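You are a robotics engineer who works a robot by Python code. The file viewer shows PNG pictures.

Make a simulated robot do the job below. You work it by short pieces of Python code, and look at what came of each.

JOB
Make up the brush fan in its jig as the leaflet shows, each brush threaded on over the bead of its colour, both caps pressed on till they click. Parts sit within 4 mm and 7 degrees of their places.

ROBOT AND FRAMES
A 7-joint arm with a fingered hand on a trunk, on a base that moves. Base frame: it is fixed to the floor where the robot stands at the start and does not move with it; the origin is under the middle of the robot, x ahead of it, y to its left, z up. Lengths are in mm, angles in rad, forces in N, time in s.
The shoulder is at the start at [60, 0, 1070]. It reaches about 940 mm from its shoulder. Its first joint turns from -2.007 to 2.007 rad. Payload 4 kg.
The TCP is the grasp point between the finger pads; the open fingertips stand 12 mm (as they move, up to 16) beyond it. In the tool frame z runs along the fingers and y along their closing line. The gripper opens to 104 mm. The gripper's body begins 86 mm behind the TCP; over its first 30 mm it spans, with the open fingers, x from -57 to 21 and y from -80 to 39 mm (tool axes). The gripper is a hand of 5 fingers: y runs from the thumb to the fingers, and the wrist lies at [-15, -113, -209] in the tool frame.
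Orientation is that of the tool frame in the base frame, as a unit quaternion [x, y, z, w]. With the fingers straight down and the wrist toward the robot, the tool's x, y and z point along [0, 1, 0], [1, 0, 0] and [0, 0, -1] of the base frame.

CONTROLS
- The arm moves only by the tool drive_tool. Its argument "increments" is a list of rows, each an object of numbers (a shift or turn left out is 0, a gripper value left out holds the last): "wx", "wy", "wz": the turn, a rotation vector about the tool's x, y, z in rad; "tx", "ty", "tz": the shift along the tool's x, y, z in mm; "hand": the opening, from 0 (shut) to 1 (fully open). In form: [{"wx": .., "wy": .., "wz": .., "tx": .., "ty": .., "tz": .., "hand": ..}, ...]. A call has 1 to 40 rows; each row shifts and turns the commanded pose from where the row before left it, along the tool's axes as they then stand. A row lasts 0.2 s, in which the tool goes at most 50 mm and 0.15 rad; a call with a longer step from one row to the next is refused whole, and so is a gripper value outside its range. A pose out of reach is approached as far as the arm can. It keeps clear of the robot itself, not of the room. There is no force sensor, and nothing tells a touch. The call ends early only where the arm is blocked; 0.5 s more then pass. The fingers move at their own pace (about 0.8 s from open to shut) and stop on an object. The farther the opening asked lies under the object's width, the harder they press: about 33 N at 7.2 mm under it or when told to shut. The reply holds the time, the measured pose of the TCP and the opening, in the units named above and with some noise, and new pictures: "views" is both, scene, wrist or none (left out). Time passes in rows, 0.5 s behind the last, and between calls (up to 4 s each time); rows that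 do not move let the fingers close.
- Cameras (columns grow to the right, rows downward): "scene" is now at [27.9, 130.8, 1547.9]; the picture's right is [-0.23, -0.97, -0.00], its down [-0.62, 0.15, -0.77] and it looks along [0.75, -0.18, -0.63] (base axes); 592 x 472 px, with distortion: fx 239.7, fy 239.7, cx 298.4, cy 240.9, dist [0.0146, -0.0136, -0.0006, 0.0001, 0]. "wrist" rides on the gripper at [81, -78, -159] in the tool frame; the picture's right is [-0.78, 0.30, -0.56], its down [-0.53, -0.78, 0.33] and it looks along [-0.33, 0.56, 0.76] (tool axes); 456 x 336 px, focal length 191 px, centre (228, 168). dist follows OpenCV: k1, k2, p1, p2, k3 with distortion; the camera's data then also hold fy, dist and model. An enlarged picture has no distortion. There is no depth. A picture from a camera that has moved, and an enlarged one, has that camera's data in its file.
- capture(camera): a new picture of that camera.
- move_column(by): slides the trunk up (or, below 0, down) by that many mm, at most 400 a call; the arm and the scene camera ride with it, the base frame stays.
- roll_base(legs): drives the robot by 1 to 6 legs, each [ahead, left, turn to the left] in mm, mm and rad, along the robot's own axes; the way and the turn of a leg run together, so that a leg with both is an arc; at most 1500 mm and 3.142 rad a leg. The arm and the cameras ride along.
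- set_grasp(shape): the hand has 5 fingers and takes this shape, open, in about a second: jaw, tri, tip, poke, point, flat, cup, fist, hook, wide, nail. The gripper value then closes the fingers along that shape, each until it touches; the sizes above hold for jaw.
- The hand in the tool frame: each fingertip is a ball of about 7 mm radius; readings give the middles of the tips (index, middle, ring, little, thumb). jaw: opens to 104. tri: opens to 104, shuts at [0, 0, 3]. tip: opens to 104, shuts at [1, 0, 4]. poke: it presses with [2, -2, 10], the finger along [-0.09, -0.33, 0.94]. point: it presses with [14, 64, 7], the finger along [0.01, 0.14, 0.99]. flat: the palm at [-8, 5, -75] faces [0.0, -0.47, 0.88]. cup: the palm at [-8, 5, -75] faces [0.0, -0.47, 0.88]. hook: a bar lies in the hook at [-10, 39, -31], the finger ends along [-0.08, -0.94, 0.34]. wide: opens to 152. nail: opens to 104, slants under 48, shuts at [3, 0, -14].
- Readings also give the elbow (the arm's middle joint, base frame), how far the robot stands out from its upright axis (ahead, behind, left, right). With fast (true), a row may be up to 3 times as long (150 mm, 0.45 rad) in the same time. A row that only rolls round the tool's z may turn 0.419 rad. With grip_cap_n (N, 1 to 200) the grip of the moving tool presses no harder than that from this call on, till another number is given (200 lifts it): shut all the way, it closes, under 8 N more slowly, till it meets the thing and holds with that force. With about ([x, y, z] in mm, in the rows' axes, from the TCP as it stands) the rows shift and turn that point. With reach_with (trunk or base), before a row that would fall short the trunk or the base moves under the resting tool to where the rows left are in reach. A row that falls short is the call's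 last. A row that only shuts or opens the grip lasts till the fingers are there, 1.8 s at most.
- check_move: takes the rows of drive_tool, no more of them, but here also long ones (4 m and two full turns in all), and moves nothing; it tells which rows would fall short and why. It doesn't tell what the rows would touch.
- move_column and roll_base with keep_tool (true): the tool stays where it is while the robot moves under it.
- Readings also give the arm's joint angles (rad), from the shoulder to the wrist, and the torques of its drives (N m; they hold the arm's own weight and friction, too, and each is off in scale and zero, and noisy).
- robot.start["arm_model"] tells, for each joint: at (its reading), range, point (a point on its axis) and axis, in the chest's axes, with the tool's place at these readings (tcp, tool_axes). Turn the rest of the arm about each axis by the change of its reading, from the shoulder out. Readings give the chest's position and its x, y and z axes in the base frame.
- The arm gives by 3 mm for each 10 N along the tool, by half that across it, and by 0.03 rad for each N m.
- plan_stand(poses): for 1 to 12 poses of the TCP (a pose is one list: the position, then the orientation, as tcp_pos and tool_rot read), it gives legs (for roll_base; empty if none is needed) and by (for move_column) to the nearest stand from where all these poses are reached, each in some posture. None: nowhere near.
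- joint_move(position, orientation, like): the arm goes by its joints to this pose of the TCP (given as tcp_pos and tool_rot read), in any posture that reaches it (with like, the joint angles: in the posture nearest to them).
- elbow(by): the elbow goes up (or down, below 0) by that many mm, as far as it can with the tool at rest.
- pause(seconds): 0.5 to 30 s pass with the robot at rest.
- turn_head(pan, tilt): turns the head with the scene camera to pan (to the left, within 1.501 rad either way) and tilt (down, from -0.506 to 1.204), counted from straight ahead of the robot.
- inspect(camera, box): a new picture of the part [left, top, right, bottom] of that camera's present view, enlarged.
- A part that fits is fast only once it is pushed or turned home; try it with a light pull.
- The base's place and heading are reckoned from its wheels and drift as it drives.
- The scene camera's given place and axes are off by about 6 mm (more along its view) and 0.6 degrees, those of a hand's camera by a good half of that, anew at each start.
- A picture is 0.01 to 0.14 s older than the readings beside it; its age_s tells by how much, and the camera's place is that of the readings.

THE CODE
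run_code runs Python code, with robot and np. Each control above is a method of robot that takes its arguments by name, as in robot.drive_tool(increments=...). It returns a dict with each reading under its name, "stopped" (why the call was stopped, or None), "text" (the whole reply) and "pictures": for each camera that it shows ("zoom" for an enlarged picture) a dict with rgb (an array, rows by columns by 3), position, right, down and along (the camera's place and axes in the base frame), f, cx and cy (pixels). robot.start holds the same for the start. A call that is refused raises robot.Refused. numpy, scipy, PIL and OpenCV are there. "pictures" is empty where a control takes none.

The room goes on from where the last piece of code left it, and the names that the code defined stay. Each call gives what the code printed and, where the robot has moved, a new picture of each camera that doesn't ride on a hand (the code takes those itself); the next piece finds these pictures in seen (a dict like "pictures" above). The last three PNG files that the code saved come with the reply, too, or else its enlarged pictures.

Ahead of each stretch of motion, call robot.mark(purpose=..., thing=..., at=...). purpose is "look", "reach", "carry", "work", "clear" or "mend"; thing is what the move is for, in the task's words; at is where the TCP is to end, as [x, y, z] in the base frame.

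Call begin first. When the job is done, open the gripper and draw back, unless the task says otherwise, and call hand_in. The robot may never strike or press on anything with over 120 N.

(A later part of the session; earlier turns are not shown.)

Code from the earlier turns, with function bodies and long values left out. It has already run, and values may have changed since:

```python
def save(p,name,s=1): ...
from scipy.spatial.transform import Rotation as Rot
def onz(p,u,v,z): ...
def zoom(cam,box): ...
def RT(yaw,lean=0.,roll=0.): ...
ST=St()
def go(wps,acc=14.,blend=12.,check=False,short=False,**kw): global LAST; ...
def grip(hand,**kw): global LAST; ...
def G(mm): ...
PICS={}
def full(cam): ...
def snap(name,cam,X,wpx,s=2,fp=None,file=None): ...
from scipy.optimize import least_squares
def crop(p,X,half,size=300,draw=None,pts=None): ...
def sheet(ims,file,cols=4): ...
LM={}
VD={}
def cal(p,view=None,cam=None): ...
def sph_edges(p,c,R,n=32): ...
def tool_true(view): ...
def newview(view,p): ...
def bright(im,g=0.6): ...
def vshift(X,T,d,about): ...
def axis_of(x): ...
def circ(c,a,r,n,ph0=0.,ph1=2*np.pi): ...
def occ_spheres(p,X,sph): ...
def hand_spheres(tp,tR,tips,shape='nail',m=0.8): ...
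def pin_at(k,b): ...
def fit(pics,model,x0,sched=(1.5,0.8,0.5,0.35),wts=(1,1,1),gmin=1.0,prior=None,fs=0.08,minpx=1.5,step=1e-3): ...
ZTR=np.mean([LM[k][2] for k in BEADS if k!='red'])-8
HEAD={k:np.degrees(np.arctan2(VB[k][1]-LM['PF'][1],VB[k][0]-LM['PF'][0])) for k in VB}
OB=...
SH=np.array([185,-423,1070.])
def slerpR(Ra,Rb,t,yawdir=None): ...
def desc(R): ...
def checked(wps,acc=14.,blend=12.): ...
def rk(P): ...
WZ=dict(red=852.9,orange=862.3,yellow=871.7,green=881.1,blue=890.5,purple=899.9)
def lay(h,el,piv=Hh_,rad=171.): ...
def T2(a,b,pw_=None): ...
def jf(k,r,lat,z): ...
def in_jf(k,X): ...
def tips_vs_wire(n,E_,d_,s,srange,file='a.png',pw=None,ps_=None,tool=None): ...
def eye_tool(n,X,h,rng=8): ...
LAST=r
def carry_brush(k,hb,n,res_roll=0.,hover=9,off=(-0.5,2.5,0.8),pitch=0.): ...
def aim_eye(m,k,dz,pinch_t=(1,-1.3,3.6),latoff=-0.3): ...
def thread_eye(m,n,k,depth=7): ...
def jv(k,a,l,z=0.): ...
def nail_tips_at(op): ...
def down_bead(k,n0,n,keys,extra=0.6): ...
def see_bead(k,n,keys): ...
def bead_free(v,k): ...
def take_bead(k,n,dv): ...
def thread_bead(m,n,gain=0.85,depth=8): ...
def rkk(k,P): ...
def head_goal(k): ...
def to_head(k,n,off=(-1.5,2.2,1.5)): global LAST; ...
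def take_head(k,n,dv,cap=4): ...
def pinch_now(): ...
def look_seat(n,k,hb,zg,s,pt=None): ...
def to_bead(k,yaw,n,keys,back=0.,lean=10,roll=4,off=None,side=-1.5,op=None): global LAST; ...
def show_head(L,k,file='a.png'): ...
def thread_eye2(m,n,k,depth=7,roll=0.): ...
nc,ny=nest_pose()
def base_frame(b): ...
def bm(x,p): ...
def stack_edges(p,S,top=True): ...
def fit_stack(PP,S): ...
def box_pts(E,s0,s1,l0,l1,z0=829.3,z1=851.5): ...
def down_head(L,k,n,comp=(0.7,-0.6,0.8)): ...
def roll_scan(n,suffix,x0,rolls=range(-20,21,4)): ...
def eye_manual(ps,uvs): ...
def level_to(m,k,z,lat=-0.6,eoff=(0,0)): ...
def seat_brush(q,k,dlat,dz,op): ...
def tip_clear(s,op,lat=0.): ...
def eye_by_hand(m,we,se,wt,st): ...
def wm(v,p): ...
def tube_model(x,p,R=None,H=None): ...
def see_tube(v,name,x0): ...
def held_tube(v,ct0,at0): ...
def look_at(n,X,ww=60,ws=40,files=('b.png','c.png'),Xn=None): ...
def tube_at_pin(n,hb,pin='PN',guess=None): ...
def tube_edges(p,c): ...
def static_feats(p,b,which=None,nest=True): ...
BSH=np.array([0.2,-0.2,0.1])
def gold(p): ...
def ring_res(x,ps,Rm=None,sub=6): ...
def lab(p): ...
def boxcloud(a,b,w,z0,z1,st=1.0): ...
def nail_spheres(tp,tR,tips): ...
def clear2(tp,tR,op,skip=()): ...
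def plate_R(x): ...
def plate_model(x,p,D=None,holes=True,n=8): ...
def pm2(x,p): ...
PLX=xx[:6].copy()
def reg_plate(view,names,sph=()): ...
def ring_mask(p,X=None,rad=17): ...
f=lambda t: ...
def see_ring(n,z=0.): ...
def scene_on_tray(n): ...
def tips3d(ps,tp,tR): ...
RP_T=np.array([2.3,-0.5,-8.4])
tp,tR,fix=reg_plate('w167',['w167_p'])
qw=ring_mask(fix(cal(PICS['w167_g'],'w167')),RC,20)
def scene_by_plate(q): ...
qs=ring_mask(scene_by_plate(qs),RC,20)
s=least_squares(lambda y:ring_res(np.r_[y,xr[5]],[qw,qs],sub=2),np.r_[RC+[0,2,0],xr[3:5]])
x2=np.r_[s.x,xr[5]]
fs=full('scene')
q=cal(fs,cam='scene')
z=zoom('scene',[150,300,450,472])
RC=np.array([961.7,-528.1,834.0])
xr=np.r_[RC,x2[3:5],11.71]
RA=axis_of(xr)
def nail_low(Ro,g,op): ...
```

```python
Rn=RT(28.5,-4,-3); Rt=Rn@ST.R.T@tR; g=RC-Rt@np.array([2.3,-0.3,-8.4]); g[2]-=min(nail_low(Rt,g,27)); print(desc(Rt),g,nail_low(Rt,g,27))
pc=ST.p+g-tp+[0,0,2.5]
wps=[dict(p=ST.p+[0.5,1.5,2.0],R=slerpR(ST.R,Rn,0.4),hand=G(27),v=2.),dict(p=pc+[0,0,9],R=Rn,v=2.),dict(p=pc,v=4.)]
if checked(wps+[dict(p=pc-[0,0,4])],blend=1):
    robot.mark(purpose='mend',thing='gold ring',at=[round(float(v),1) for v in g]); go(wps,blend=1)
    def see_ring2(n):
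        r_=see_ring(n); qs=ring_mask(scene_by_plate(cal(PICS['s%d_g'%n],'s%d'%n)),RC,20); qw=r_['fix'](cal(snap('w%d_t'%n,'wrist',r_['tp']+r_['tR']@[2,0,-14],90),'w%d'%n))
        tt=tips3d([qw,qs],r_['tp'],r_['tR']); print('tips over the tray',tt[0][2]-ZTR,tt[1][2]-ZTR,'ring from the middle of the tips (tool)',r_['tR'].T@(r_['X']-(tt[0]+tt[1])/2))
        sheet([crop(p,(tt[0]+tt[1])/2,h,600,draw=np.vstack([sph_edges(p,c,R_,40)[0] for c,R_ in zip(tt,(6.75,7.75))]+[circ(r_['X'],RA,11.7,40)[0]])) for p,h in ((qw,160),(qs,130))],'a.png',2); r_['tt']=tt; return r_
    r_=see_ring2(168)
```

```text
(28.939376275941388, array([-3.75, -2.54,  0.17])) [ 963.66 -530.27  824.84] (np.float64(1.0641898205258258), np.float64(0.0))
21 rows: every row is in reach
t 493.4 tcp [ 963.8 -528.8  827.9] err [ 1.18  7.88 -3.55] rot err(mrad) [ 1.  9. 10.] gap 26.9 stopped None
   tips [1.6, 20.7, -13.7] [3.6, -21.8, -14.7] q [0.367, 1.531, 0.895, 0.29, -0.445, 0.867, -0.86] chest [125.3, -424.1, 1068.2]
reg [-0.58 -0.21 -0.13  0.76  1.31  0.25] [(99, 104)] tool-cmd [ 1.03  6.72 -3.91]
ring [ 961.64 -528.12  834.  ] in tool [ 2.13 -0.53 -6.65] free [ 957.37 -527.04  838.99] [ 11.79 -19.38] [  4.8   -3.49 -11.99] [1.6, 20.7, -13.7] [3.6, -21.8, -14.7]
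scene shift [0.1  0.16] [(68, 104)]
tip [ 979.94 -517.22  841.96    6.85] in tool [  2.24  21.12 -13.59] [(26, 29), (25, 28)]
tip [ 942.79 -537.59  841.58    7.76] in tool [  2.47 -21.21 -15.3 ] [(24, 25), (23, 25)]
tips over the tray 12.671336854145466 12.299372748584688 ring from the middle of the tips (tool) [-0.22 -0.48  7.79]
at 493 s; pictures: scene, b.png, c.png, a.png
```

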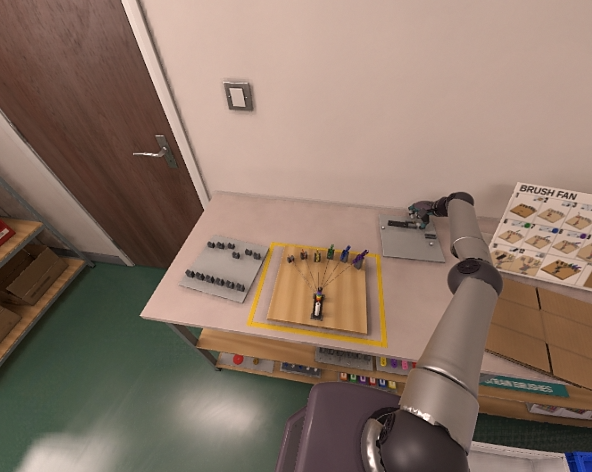

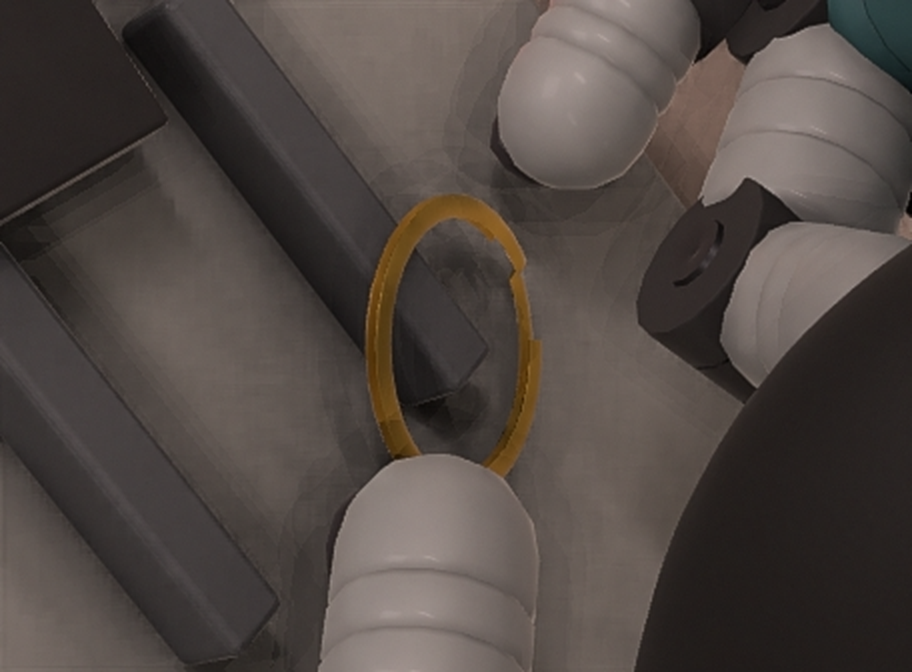

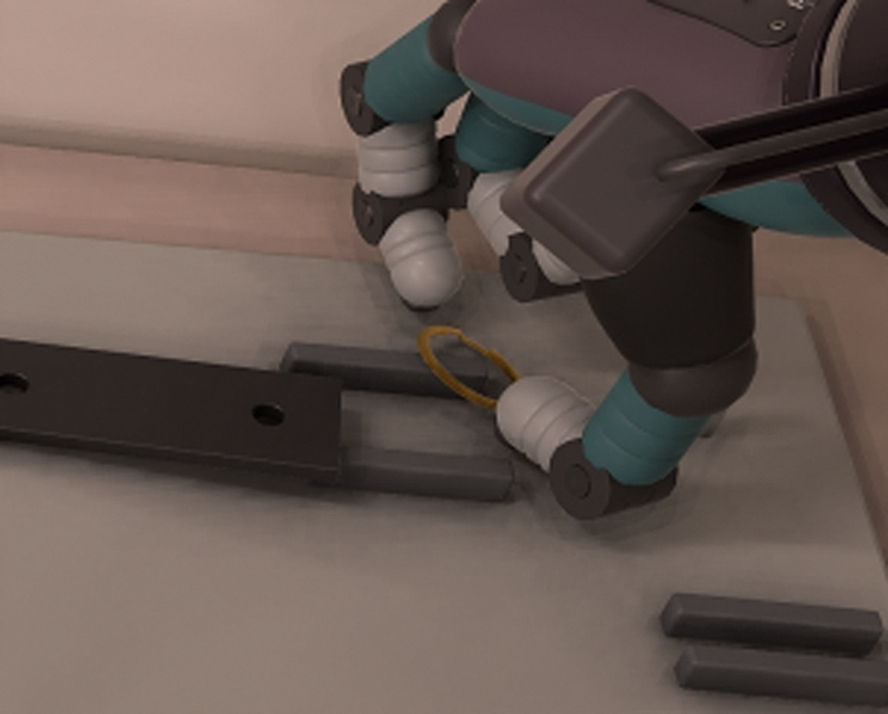

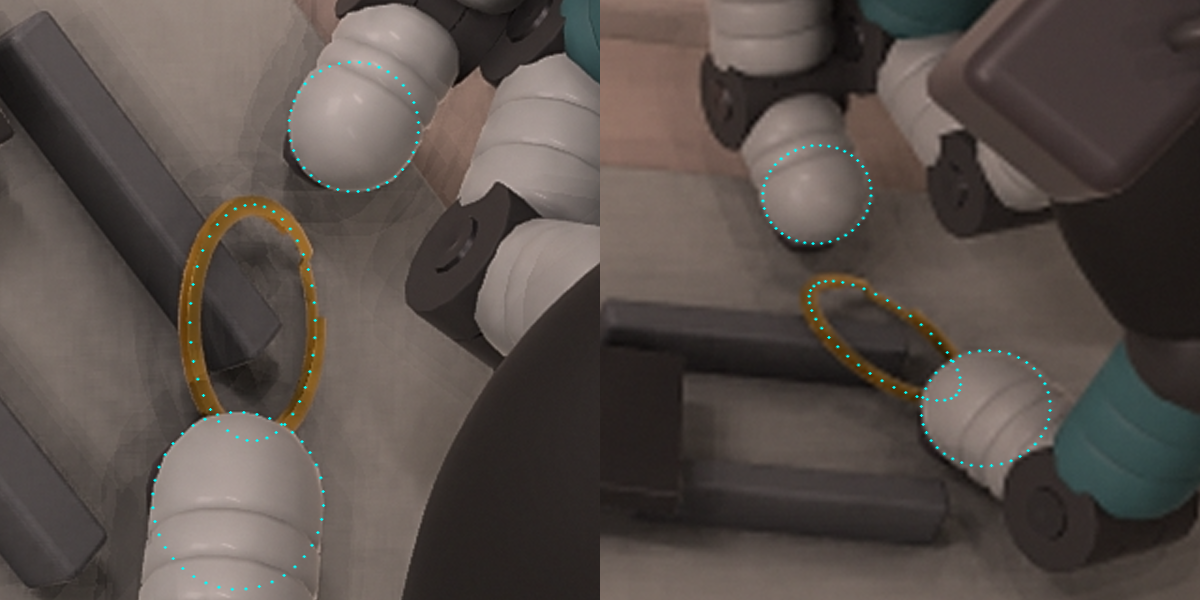

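```python
go(dict(p=ST.p+[0,0,-4.0],v=2.)); r_=see_ring2(169); print(LAST['text'].split('\n')[7])
```

```text
t 494.2 tcp [ 963.4 -529.4  823.7] err [ 0.78  7.28 -3.75] rot err(mrad) [3. 8. 7.] gap 26.9 stopped None
   tips [1.6, 20.7, -13.7] [3.6, -21.8, -14.7] q [0.365, 1.538, 0.895, 0.284, -0.443, 0.866, -0.864] chest [125.3, -424.1, 1068.2]
reg [-0.34  0.74 -0.62 -0.19  0.86  0.99] [(98, 104)] tool-cmd [ 1.06  6.94 -3.76]
ring [ 961.67 -528.14  834.  ] in tool [  1.66  -0.47 -10.48] free [ 959.19 -527.44  836.86] [ 10.99 -19.12] [  3.27  -2.15 -13.54] [1.6, 20.7, -13.7] [3.6, -21.8, -14.7]
scene shift [0.17 0.08] [(70, 104)]
tip [ 980.44 -517.15  837.53    6.82] in tool [  1.93  21.43 -12.98] [(23, 29), (27, 28)]
tip [ 943.03 -537.44  837.47    7.77] in tool [  2.32 -21.08 -15.01] [(24, 25), (22, 25)]
tips over the tray 8.244279447498116 8.18678278095581 ring from the middle of the tips (tool) [-0.46 -0.64  3.51]
joint torques: [0.12, -18.55, 2.72, -4.77, 0.6, -0.53, 0.03]
at 494 s; pictures: scene, b.png, c.png, a.png
```

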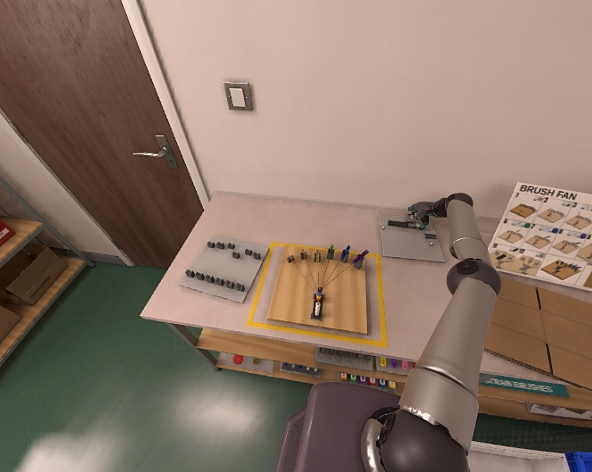

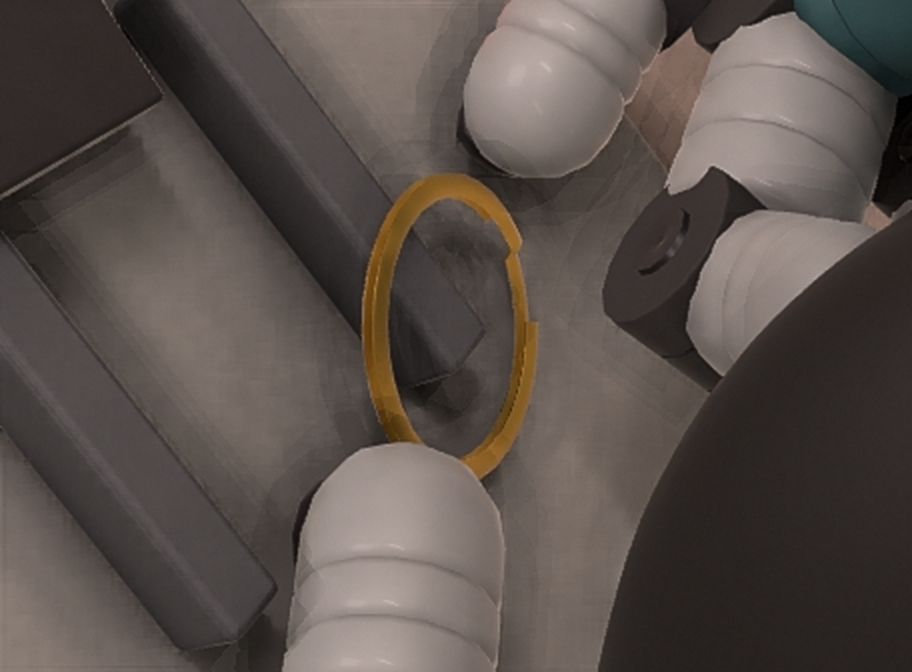

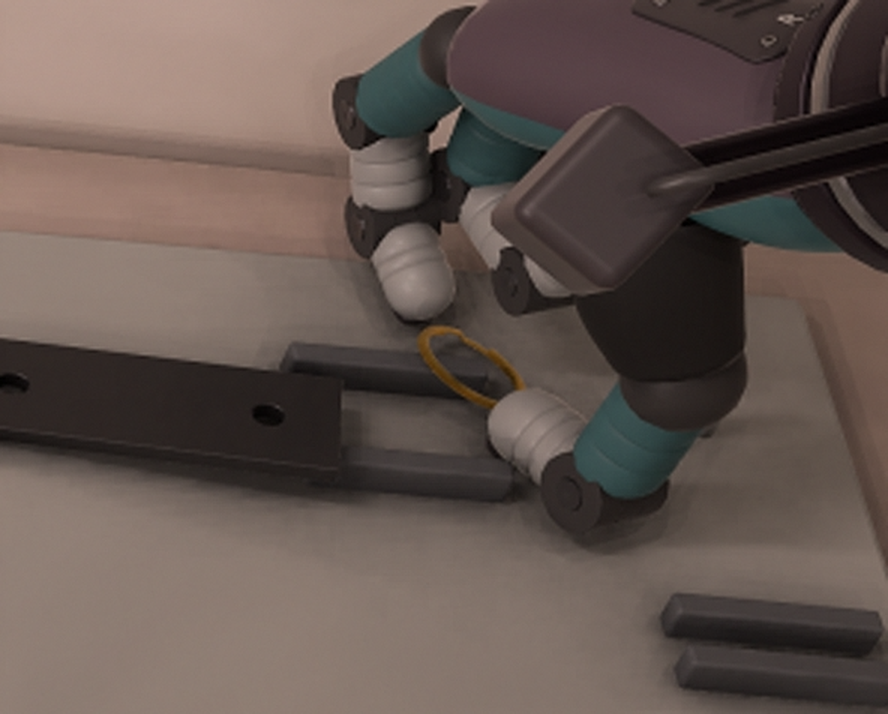

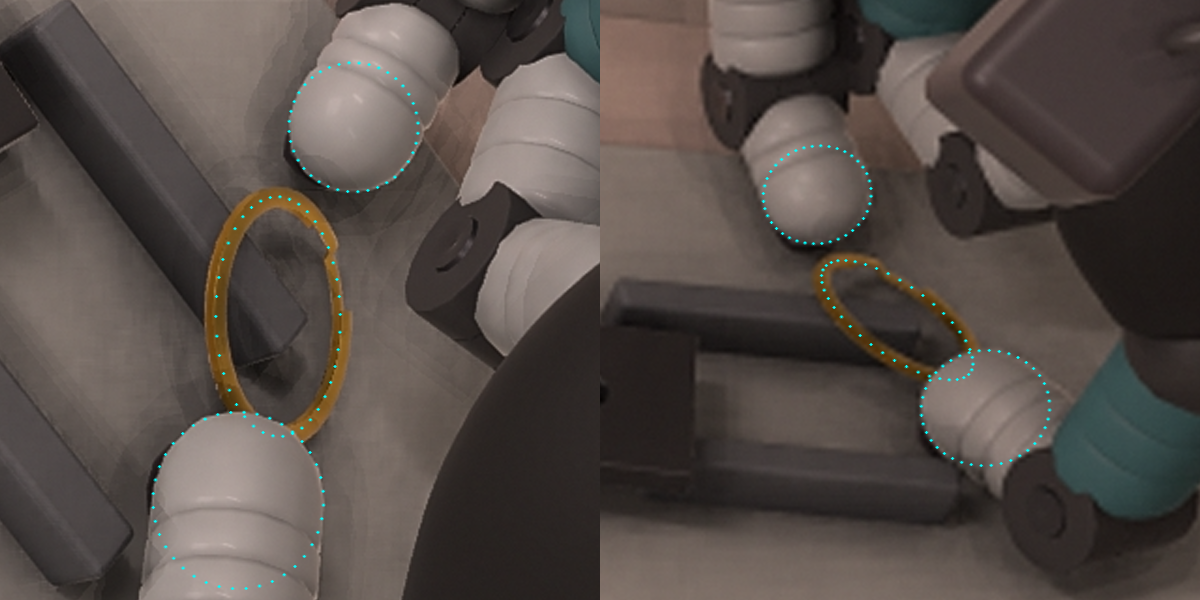

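```python
grip(0.0,grip_cap_n=5); print(LAST['fingertips'])
fw=full('wrist'); a=snap('w170_g','wrist',RC,70,fp=fw,file='b.png'); newview('w170',a); snap('w170_p','wrist',PLX[:3],130,fp=fw)
b=snap('s170_g','scene',RC,40,file='c.png',s=1.5); newview('s170',b)
```

```text
t 495.5 tcp [ 962.7 -528.2  823.6] err [ 0.08  8.48 -3.85] rot err(mrad) [ 3.  8. 10.] gap 18.6 stopped None
   tips [2.6, 16.4, -12.3] [2.8, -18.6, -15.1] q [0.365, 1.538, 0.895, 0.283, -0.443, 0.867, -0.864] chest [125.0, -424.2, 1068.2]
[[2.6, 16.4, -12.3], [-7.6, -2.6, -53.1], [-25.1, -7.3, -61.5], [-35.8, -7.7, -67.1], [2.8, -18.6, -15.1]]
at 496 s; pictures: scene, b.png, c.png
```

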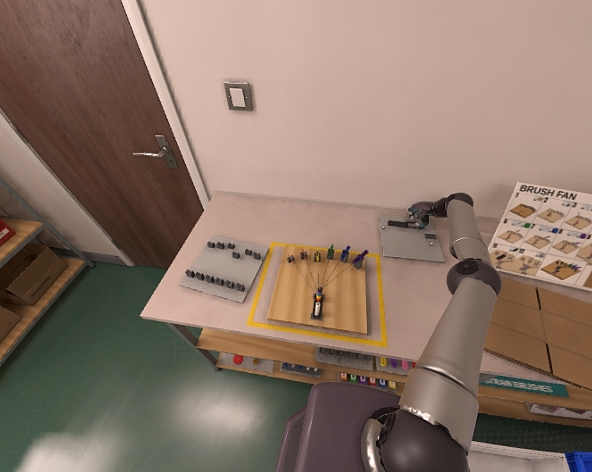

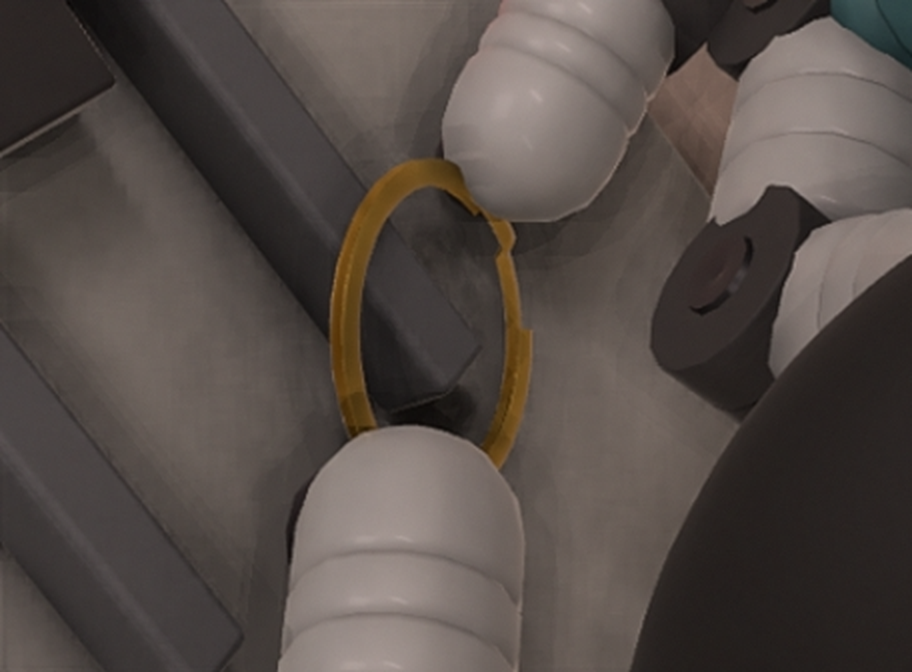

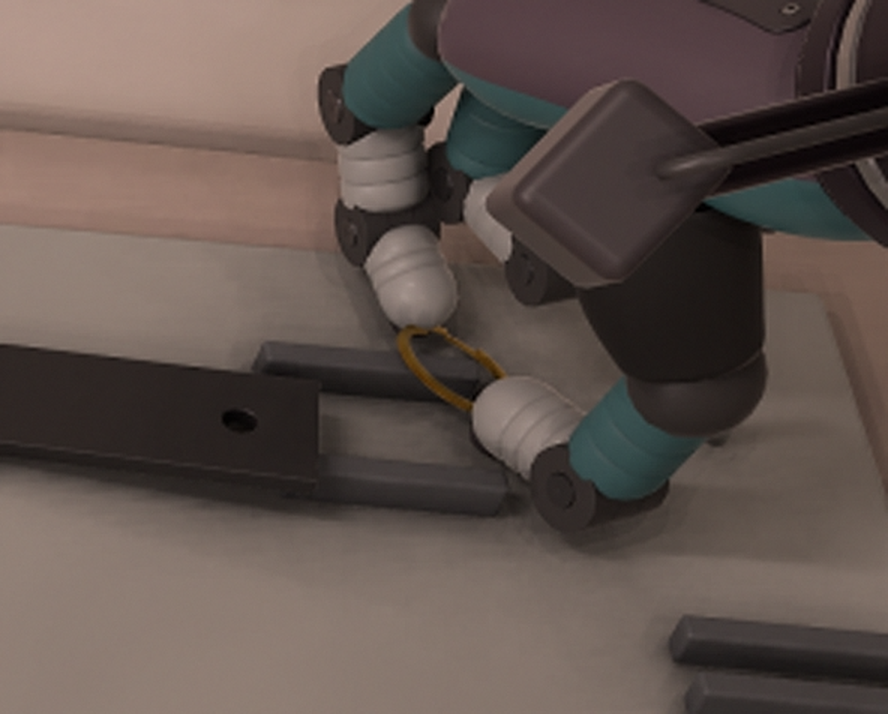

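```python
robot.mark(purpose='carry',thing='gold ring',at=[459.5,-220.0,842.0])
go([dict(p=ST.p+[0,0,5],v=1.0),dict(p=ST.p+[0,0,9],v=2.0)],blend=0.2); print(LAST['fingertips'])
fw=full('wrist'); a=snap('w171_g','wrist',RC+[0,0,8],70,fp=fw,file='b.png'); newview('w171',a); snap('w171_p','wrist',PLX[:3],130,fp=fw)
b=snap('s171_g','scene',RC+[0,0,8],40,file='c.png',s=1.5); newview('s171',b)
```

```text
t 497.7 tcp [ 963.  -530.9  831.8] err [ 0.38  5.78 -4.65] rot err(mrad) [ 1.  9. 10.] gap 16.4 stopped None
   tips [2.6, 16.4, -12.3] [3.1, -17.4, -14.5] q [0.374, 1.518, 0.89, 0.304, -0.443, 0.869, -0.853] chest [125.2, -424.2, 1068.2]
[[2.6, 16.4, -12.3], [-7.5, -3.3, -53.1], [-25.1, -6.0, -61.3], [-36.6, -5.8, -67.5], [3.1, -17.4, -14.5]]
at 498 s; pictures: scene, b.png, c.png
```

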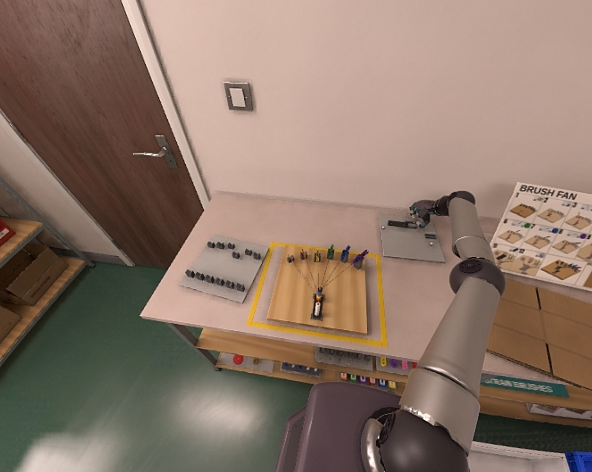

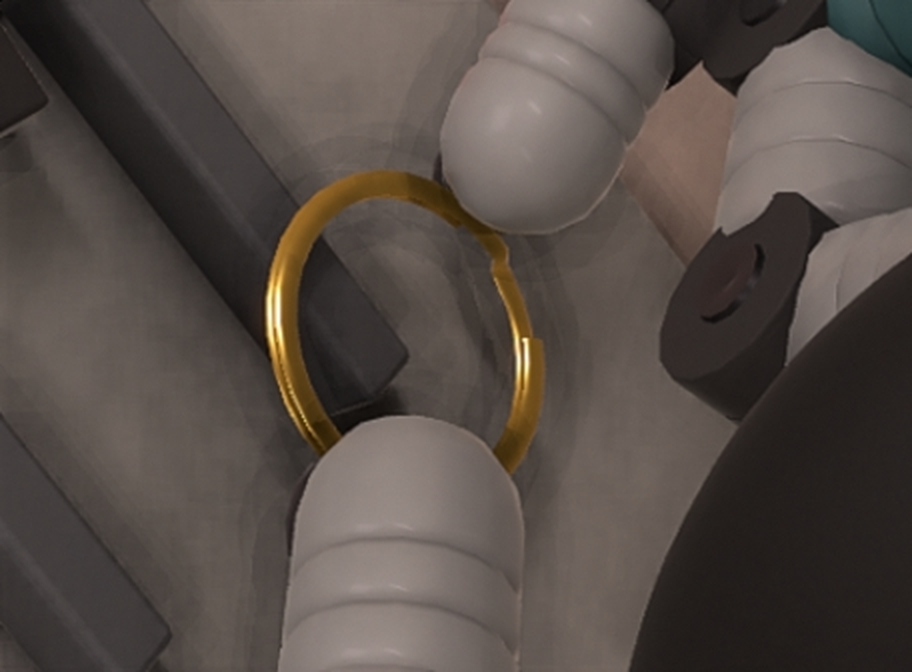

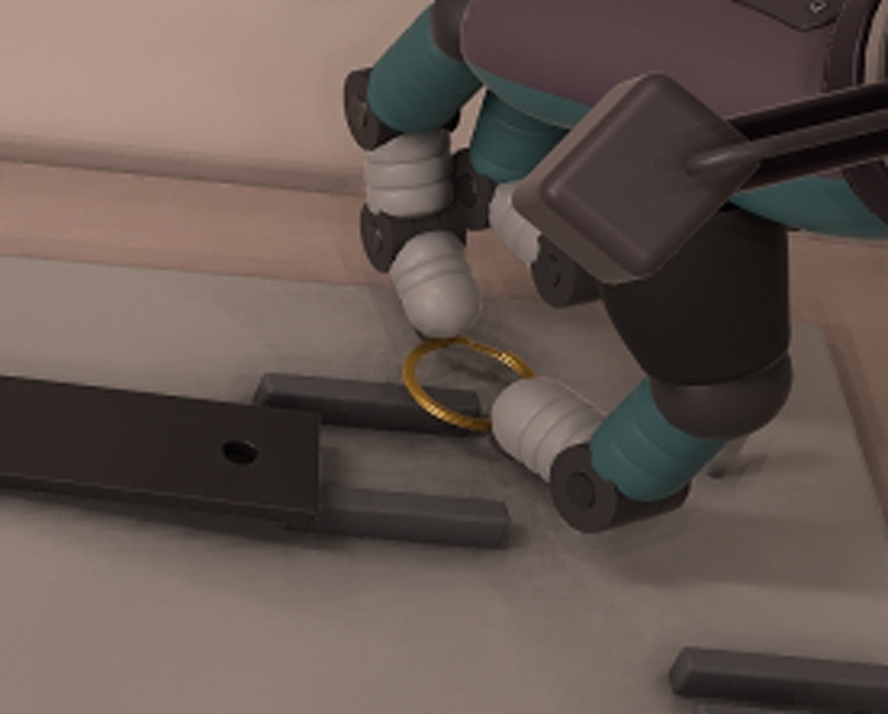

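```python
tp,tR,fix=reg_plate('w171',['w171_p']); qw=ring_mask(fix(cal(PICS['w171_g'],'w171')),RC+[0,0,5],22); qs=ring_mask(scene_by_plate(cal(PICS['s171_g'],'s171')),RC+[0,0,5],22)
s=least_squares(lambda y:ring_res(np.r_[y,11.71],[qw,qs],sub=2),np.r_[RC+[0,0,5],0,0]); x3=s.x; print(x3[:3],np.degrees(np.arctan(x3[3:5])),np.sqrt((s.fun**2).mean()),'in tool',tR.T@(x3[:3]-tp),tR.T@axis_of(x3))
tt=tips3d([qw,qs],tp,tR)
sheet([crop(p,x3[:3],h,600,draw=circ(x3[:3],axis_of(x3),11.71,60)[0]) for p,h in ((qw,130),(qs,80))],'a.png',2)
```

```text
reg [-0.64  1.34 -0.73  0.74  1.63  1.71] [(102, 104)] tool-cmd [ 0.32  5.68 -3.74]
scene shift [0.3  0.19] [(48, 104)]
[ 959.87 -527.57  840.52] [1.54 0.6 ] 0.6306225413407376 in tool [ 3.96 -0.62 -8.13] [-0.07  0.08 -0.99]
tip [ 974.57 -520.73  846.64    6.86] in tool [  2.39  15.83 -13.37] [(25, 29), (22, 28)]
tip [ 945.81 -536.15  846.85    7.77] in tool [  2.84 -16.75 -15.2 ] [(24, 25), (19, 25)]
at 498 s; pictures: a.png
```

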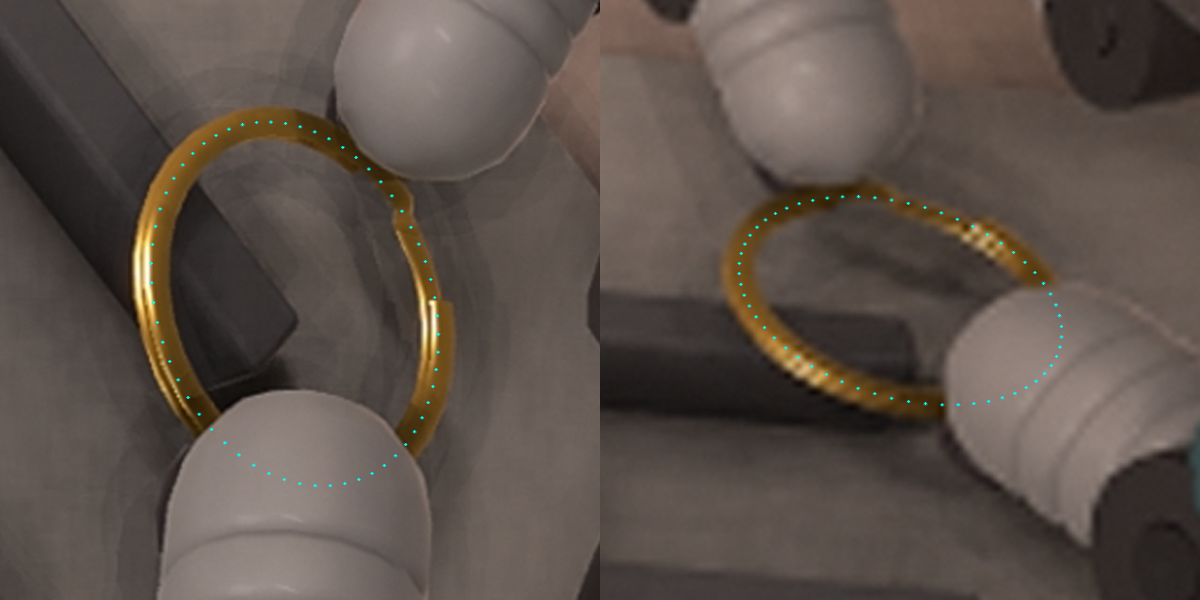

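```python
hbR=(tR.T@(x3[:3]-tp),tR.T@axis_of(x3))
Xc,e=eye_manual([qw,qs],[(735/2,282/2),(556/1.5,270/1.5)]); print('middle finger joint cap in tool',tR.T@(Xc-tp),e)
PN_,PF_=pin_at('PN',BSH),pin_at('PF',BSH)
def cylcloud(c,r,z0,z1): return np.vstack([circ(np.r_[c[:2],z],np.array([0,0,1.]),r,16)[0] for z in np.arange(z0,z1+0.1,2.)])
JO=dict(tube=cylcloud(PN_,6,844.2,908.6),pn=cylcloud(PN_,2.5,908.8,920.8),stack=cylcloud(PF_,7,844.2,907.6),pf=cylcloud(PF_,2.5,908.8,920.8),wires=np.array([jf(k_,r,0,WZ[k_]) for k_ in HEAD for r in np.arange(7,200,2.)]))
def jig_clear(tp,tR,op,ob=None,S=None):
    S=S or nail_spheres(tp,tR,nail_tips_at(op)); C=np.array([s[0] for s in S]); r=np.array([s[1] for s in S])
    return {k_:round(float((np.linalg.norm(P[:,None]-C[None],axis=2)-r).min()),1) for k_,P in (ob or JO).items()},round(float((C[:,2]-r).min()-844.2),1)
for yaw in (10,0,-15,-30,-45):
    for lean in (10,14):
        Rj=RT(yaw,lean,-1); pt=np.r_[PN_[:2],844.2+5.5]-Rj@hbR[0]; print(yaw,lean,jig_clear(pt,Rj,17),jig_clear(pt,Rj,28)[0],(Rj@hbR[1]).round(2))
```

```text
middle finger joint cap in tool [ -1.93  -0.71 -38.12] [0.29, 0.29]
10 10 ({'tube': 2.0, 'pn': 15.4, 'stack': -7.9, 'pf': 7.0, 'wires': -2.3}, 1.8) {'tube': 2.4, 'pn': 15.4, 'stack': -8.2, 'pf': 5.3, 'wires': -6.9} [ 0.1  -0.23  0.97]
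10 14 ({'tube': 2.1, 'pn': 17.7, 'stack': -7.8, 'pf': 8.7, 'wires': -1.8}, 1.3) {'tube': 4.1, 'pn': 17.7, 'stack': -9.0, 'pf': 7.0, 'wires': -5.8} [ 0.11 -0.3   0.95]
0 10 ({'tube': 2.2, 'pn': 15.3, 'stack': -7.0, 'pf': 11.0, 'wires': 3.8}, 1.8) {'tube': 2.3, 'pn': 15.3, 'stack': -5.9, 'pf': 9.5, 'wires': 1.9} [ 0.06 -0.24  0.97]
0 14 ({'tube': 2.3, 'pn': 17.7, 'stack': -5.4, 'pf': 13.6, 'wires': 5.2}, 1.3) {'tube': 4.1, 'pn': 17.7, 'stack': -4.4, 'pf': 12.3, 'wires': 3.5} [ 0.06 -0.31  0.95]
-15 10 ({'tube': 2.0, 'pn': 15.3, 'stack': 5.8, 'pf': 19.0, 'wires': 15.7}, 1.8) {'tube': 2.3, 'pn': 15.3, 'stack': 5.8, 'pf': 18.2, 'wires': 15.4} [-0.01 -0.25  0.97]
-15 14 ({'tube': 2.1, 'pn': 17.7, 'stack': 7.5, 'pf': 22.4, 'wires': 17.4}, 1.3) {'tube': 4.1, 'pn': 17.7, 'stack': 6.5, 'pf': 21.7, 'wires': 17.1} [-0.02 -0.32  0.95]
-30 10 ({'tube': 2.0, 'pn': 15.4, 'stack': 16.4, 'pf': 28.0, 'wires': 28.2}, 1.8) {'tube': 2.4, 'pn': 15.4, 'stack': 15.8, 'pf': 27.7, 'wires': 28.5} [-0.07 -0.24  0.97]
-30 14 ({'tube': 2.1, 'pn': 17.7, 'stack': 17.1, 'pf': 31.6, 'wires': 29.9}, 1.3) {'tube': 4.2, 'pn': 17.7, 'stack': 16.4, 'pf': 31.3, 'wires': 29.8} [-0.1  -0.3   0.95]
-45 10 ({'tube': 2.2, 'pn': 15.3, 'stack': 25.0, 'pf': 36.8, 'wires': 38.8}, 1.8) {'tube': 2.3, 'pn': 15.3, 'stack': 25.7, 'pf': 37.0, 'wires': 39.1} [-0.13 -0.21  0.97]
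-45 14 ({'tube': 2.3, 'pn': 17.7, 'stack': 25.6, 'pf': 40.4, 'wires': 39.5}, 1.3) {'tube': 4.1, 'pn': 17.7, 'stack': 26.3, 'pf': 40.6, 'wires': 39.8} [-0.18 -0.26  0.95]
at 498 s; pictures: none, as the robot has not moved
```

```python
del OB['ring']
Rj=RT(-20,10,-2); off=np.array([-1.5,2.0,0.5]); pt=PN_+[0,0,9]-Rj@hbR[0]-off; R0=ST.R.copy(); p0=ST.p.copy(); f=lambda t:(p0*(1-t)+pt*t)[:2]
wps=[dict(p=p0+[-1,0,22],v=10.),dict(p=np.r_[f(0.08),905],R=slerpR(R0,Rj,0.1)),dict(p=np.r_[f(0.5),965],R=slerpR(R0,Rj,0.6)),dict(p=pt+[10,-24,20],R=slerpR(R0,Rj,0.98)),dict(p=pt,R=Rj,v=18.)]
if checked(wps+[dict(p=pt-[0,0,82])],acc=11):
    go(wps,acc=11); look_at(172,PN_+[0,0,4],ww=76,ws=45)
```

```text
24 rows: every row is in reach
t 503.5 tcp [ 460.1 -221.9  920.4] err [-0.64  2.65 -0.26] rot err(mrad) [4. 8. 8.] gap 0.0 stopped None
   tips [3.9, 4.5, -14.2] [1.7, -6.8, -16.5] q [-1.037, 0.157, -0.134, 2.416, -1.295, 0.588, 2.45] chest [123.6, -423.8, 1070.2]
at 504 s; pictures: scene, b.png, c.png
```

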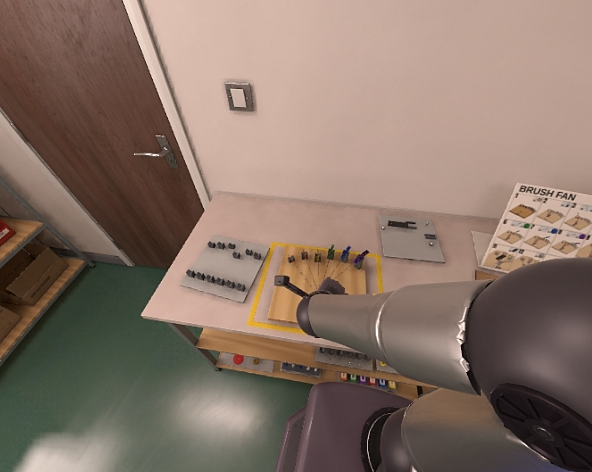

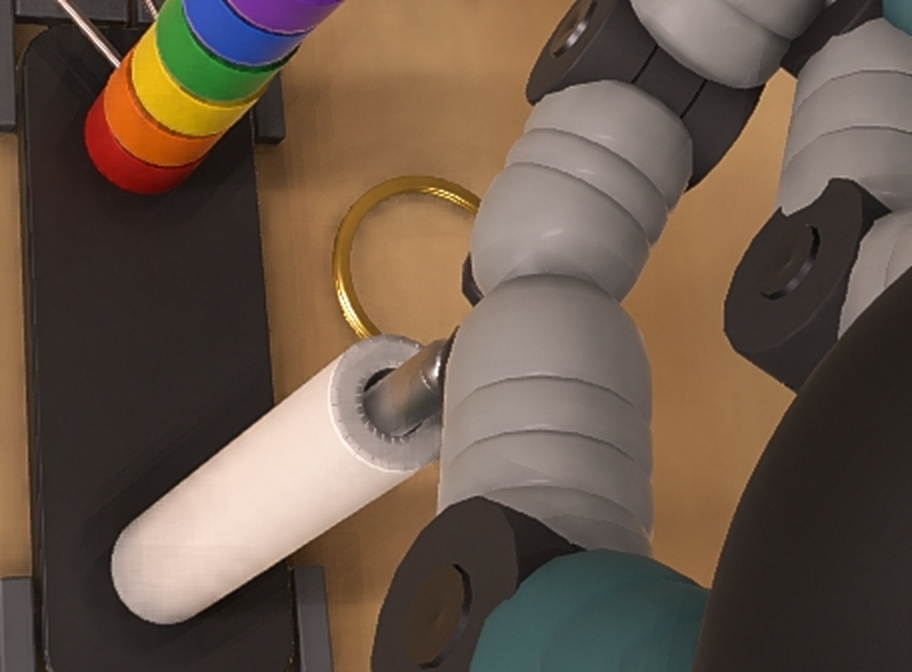

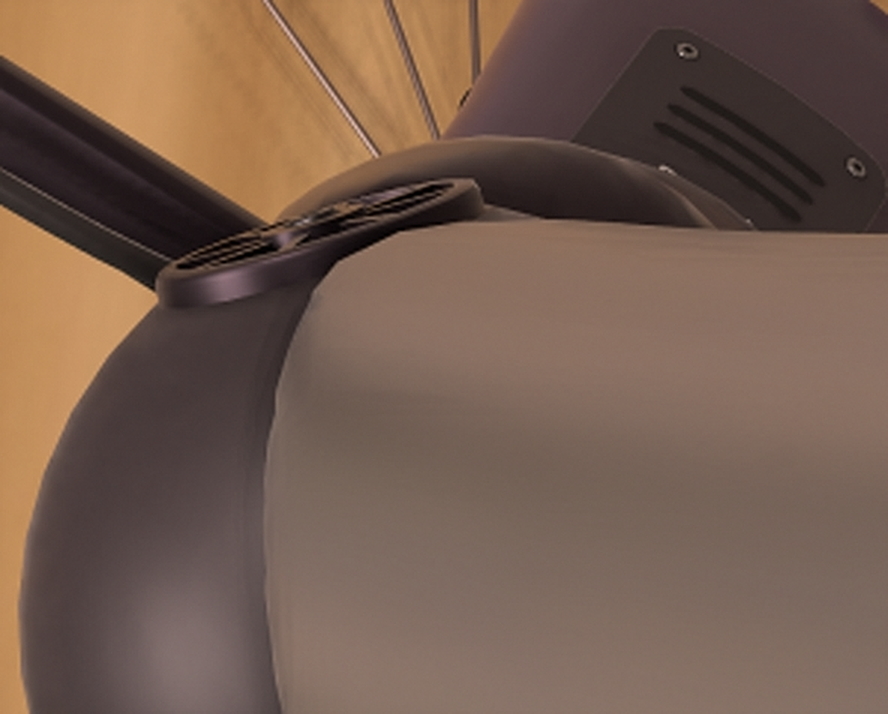

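```python
def reg_w(n,names=('_g','_n'),sph=(),upd=False):
    global BSH
    wv='w%d'%n; VD[wv]=np.zeros(6); ps=[cal(PICS[wv+s_],wv) for s_ in names]; tp,tR=tool_true(wv); about=LM['PF']
    ft=np.array(PICS[wv+names[0]]['read']['fingertips']); S=hand_spheres(tp,tR,(ft[0],ft[4]),shape=PICS[wv+names[0]]['read']['shape'],m=1.5)+list(sph)
    for p in ps: p['gmin']=0.5; p['sw']=1.0*~occ_spheres(p,static_feats(p,BSH)[0],S)
    def md(d,p): X,T=static_feats(p,BSH); return vshift(X,T,d,about)+(p['sw'],)
    d,inf=fit(ps,md,np.zeros(6),sched=(3,1.5,0.7,0.4),prior=lambda d:np.r_[d[:3]/1.0*0.08,d[3:]/2.0*0.08])
    Rw=Rot.from_rotvec(d[3:6]*1e-3).as_matrix(); back=lambda X:(X-about-d[:3])@Rw+about
    def fix(p):
        q=dict(p); q.update(position=back(p['position']),right=Rw.T@p['right'],down=Rw.T@p['down'],along=Rw.T@p['along']); return q
    tp,tR=back(tp),Rw.T@tR; print('reg',d.round(2),inf['per'],'tool-cmd',tp-ST.p); return [fix(p) for p in ps],tp,tR,fix
ps,tp,tR,fix=reg_w(172)
fw=full('wrist'); save(fw,'b.png',2)
X=onz(ps[0],420/2,265/2,841); print(X)
z=fix(cal(snap('w172_r','wrist',X,60,fp=fw,file='c.png'),'w172'))
sheet([bright(crop(ps[1],nc+[0,0,30],230,800,draw=static_feats(ps[1],BSH)[0]),0.9)],'a.png',1)
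```

```text
reg [-1.28 -0.57  0.54  1.12 -1.39  5.03] [(110, 268), (185, 268)] tool-cmd [-0.19  2.13 -0.46]
[ 498.44 -251.61  841.  ]
at 504 s; pictures: b.png, c.png, a.png
```

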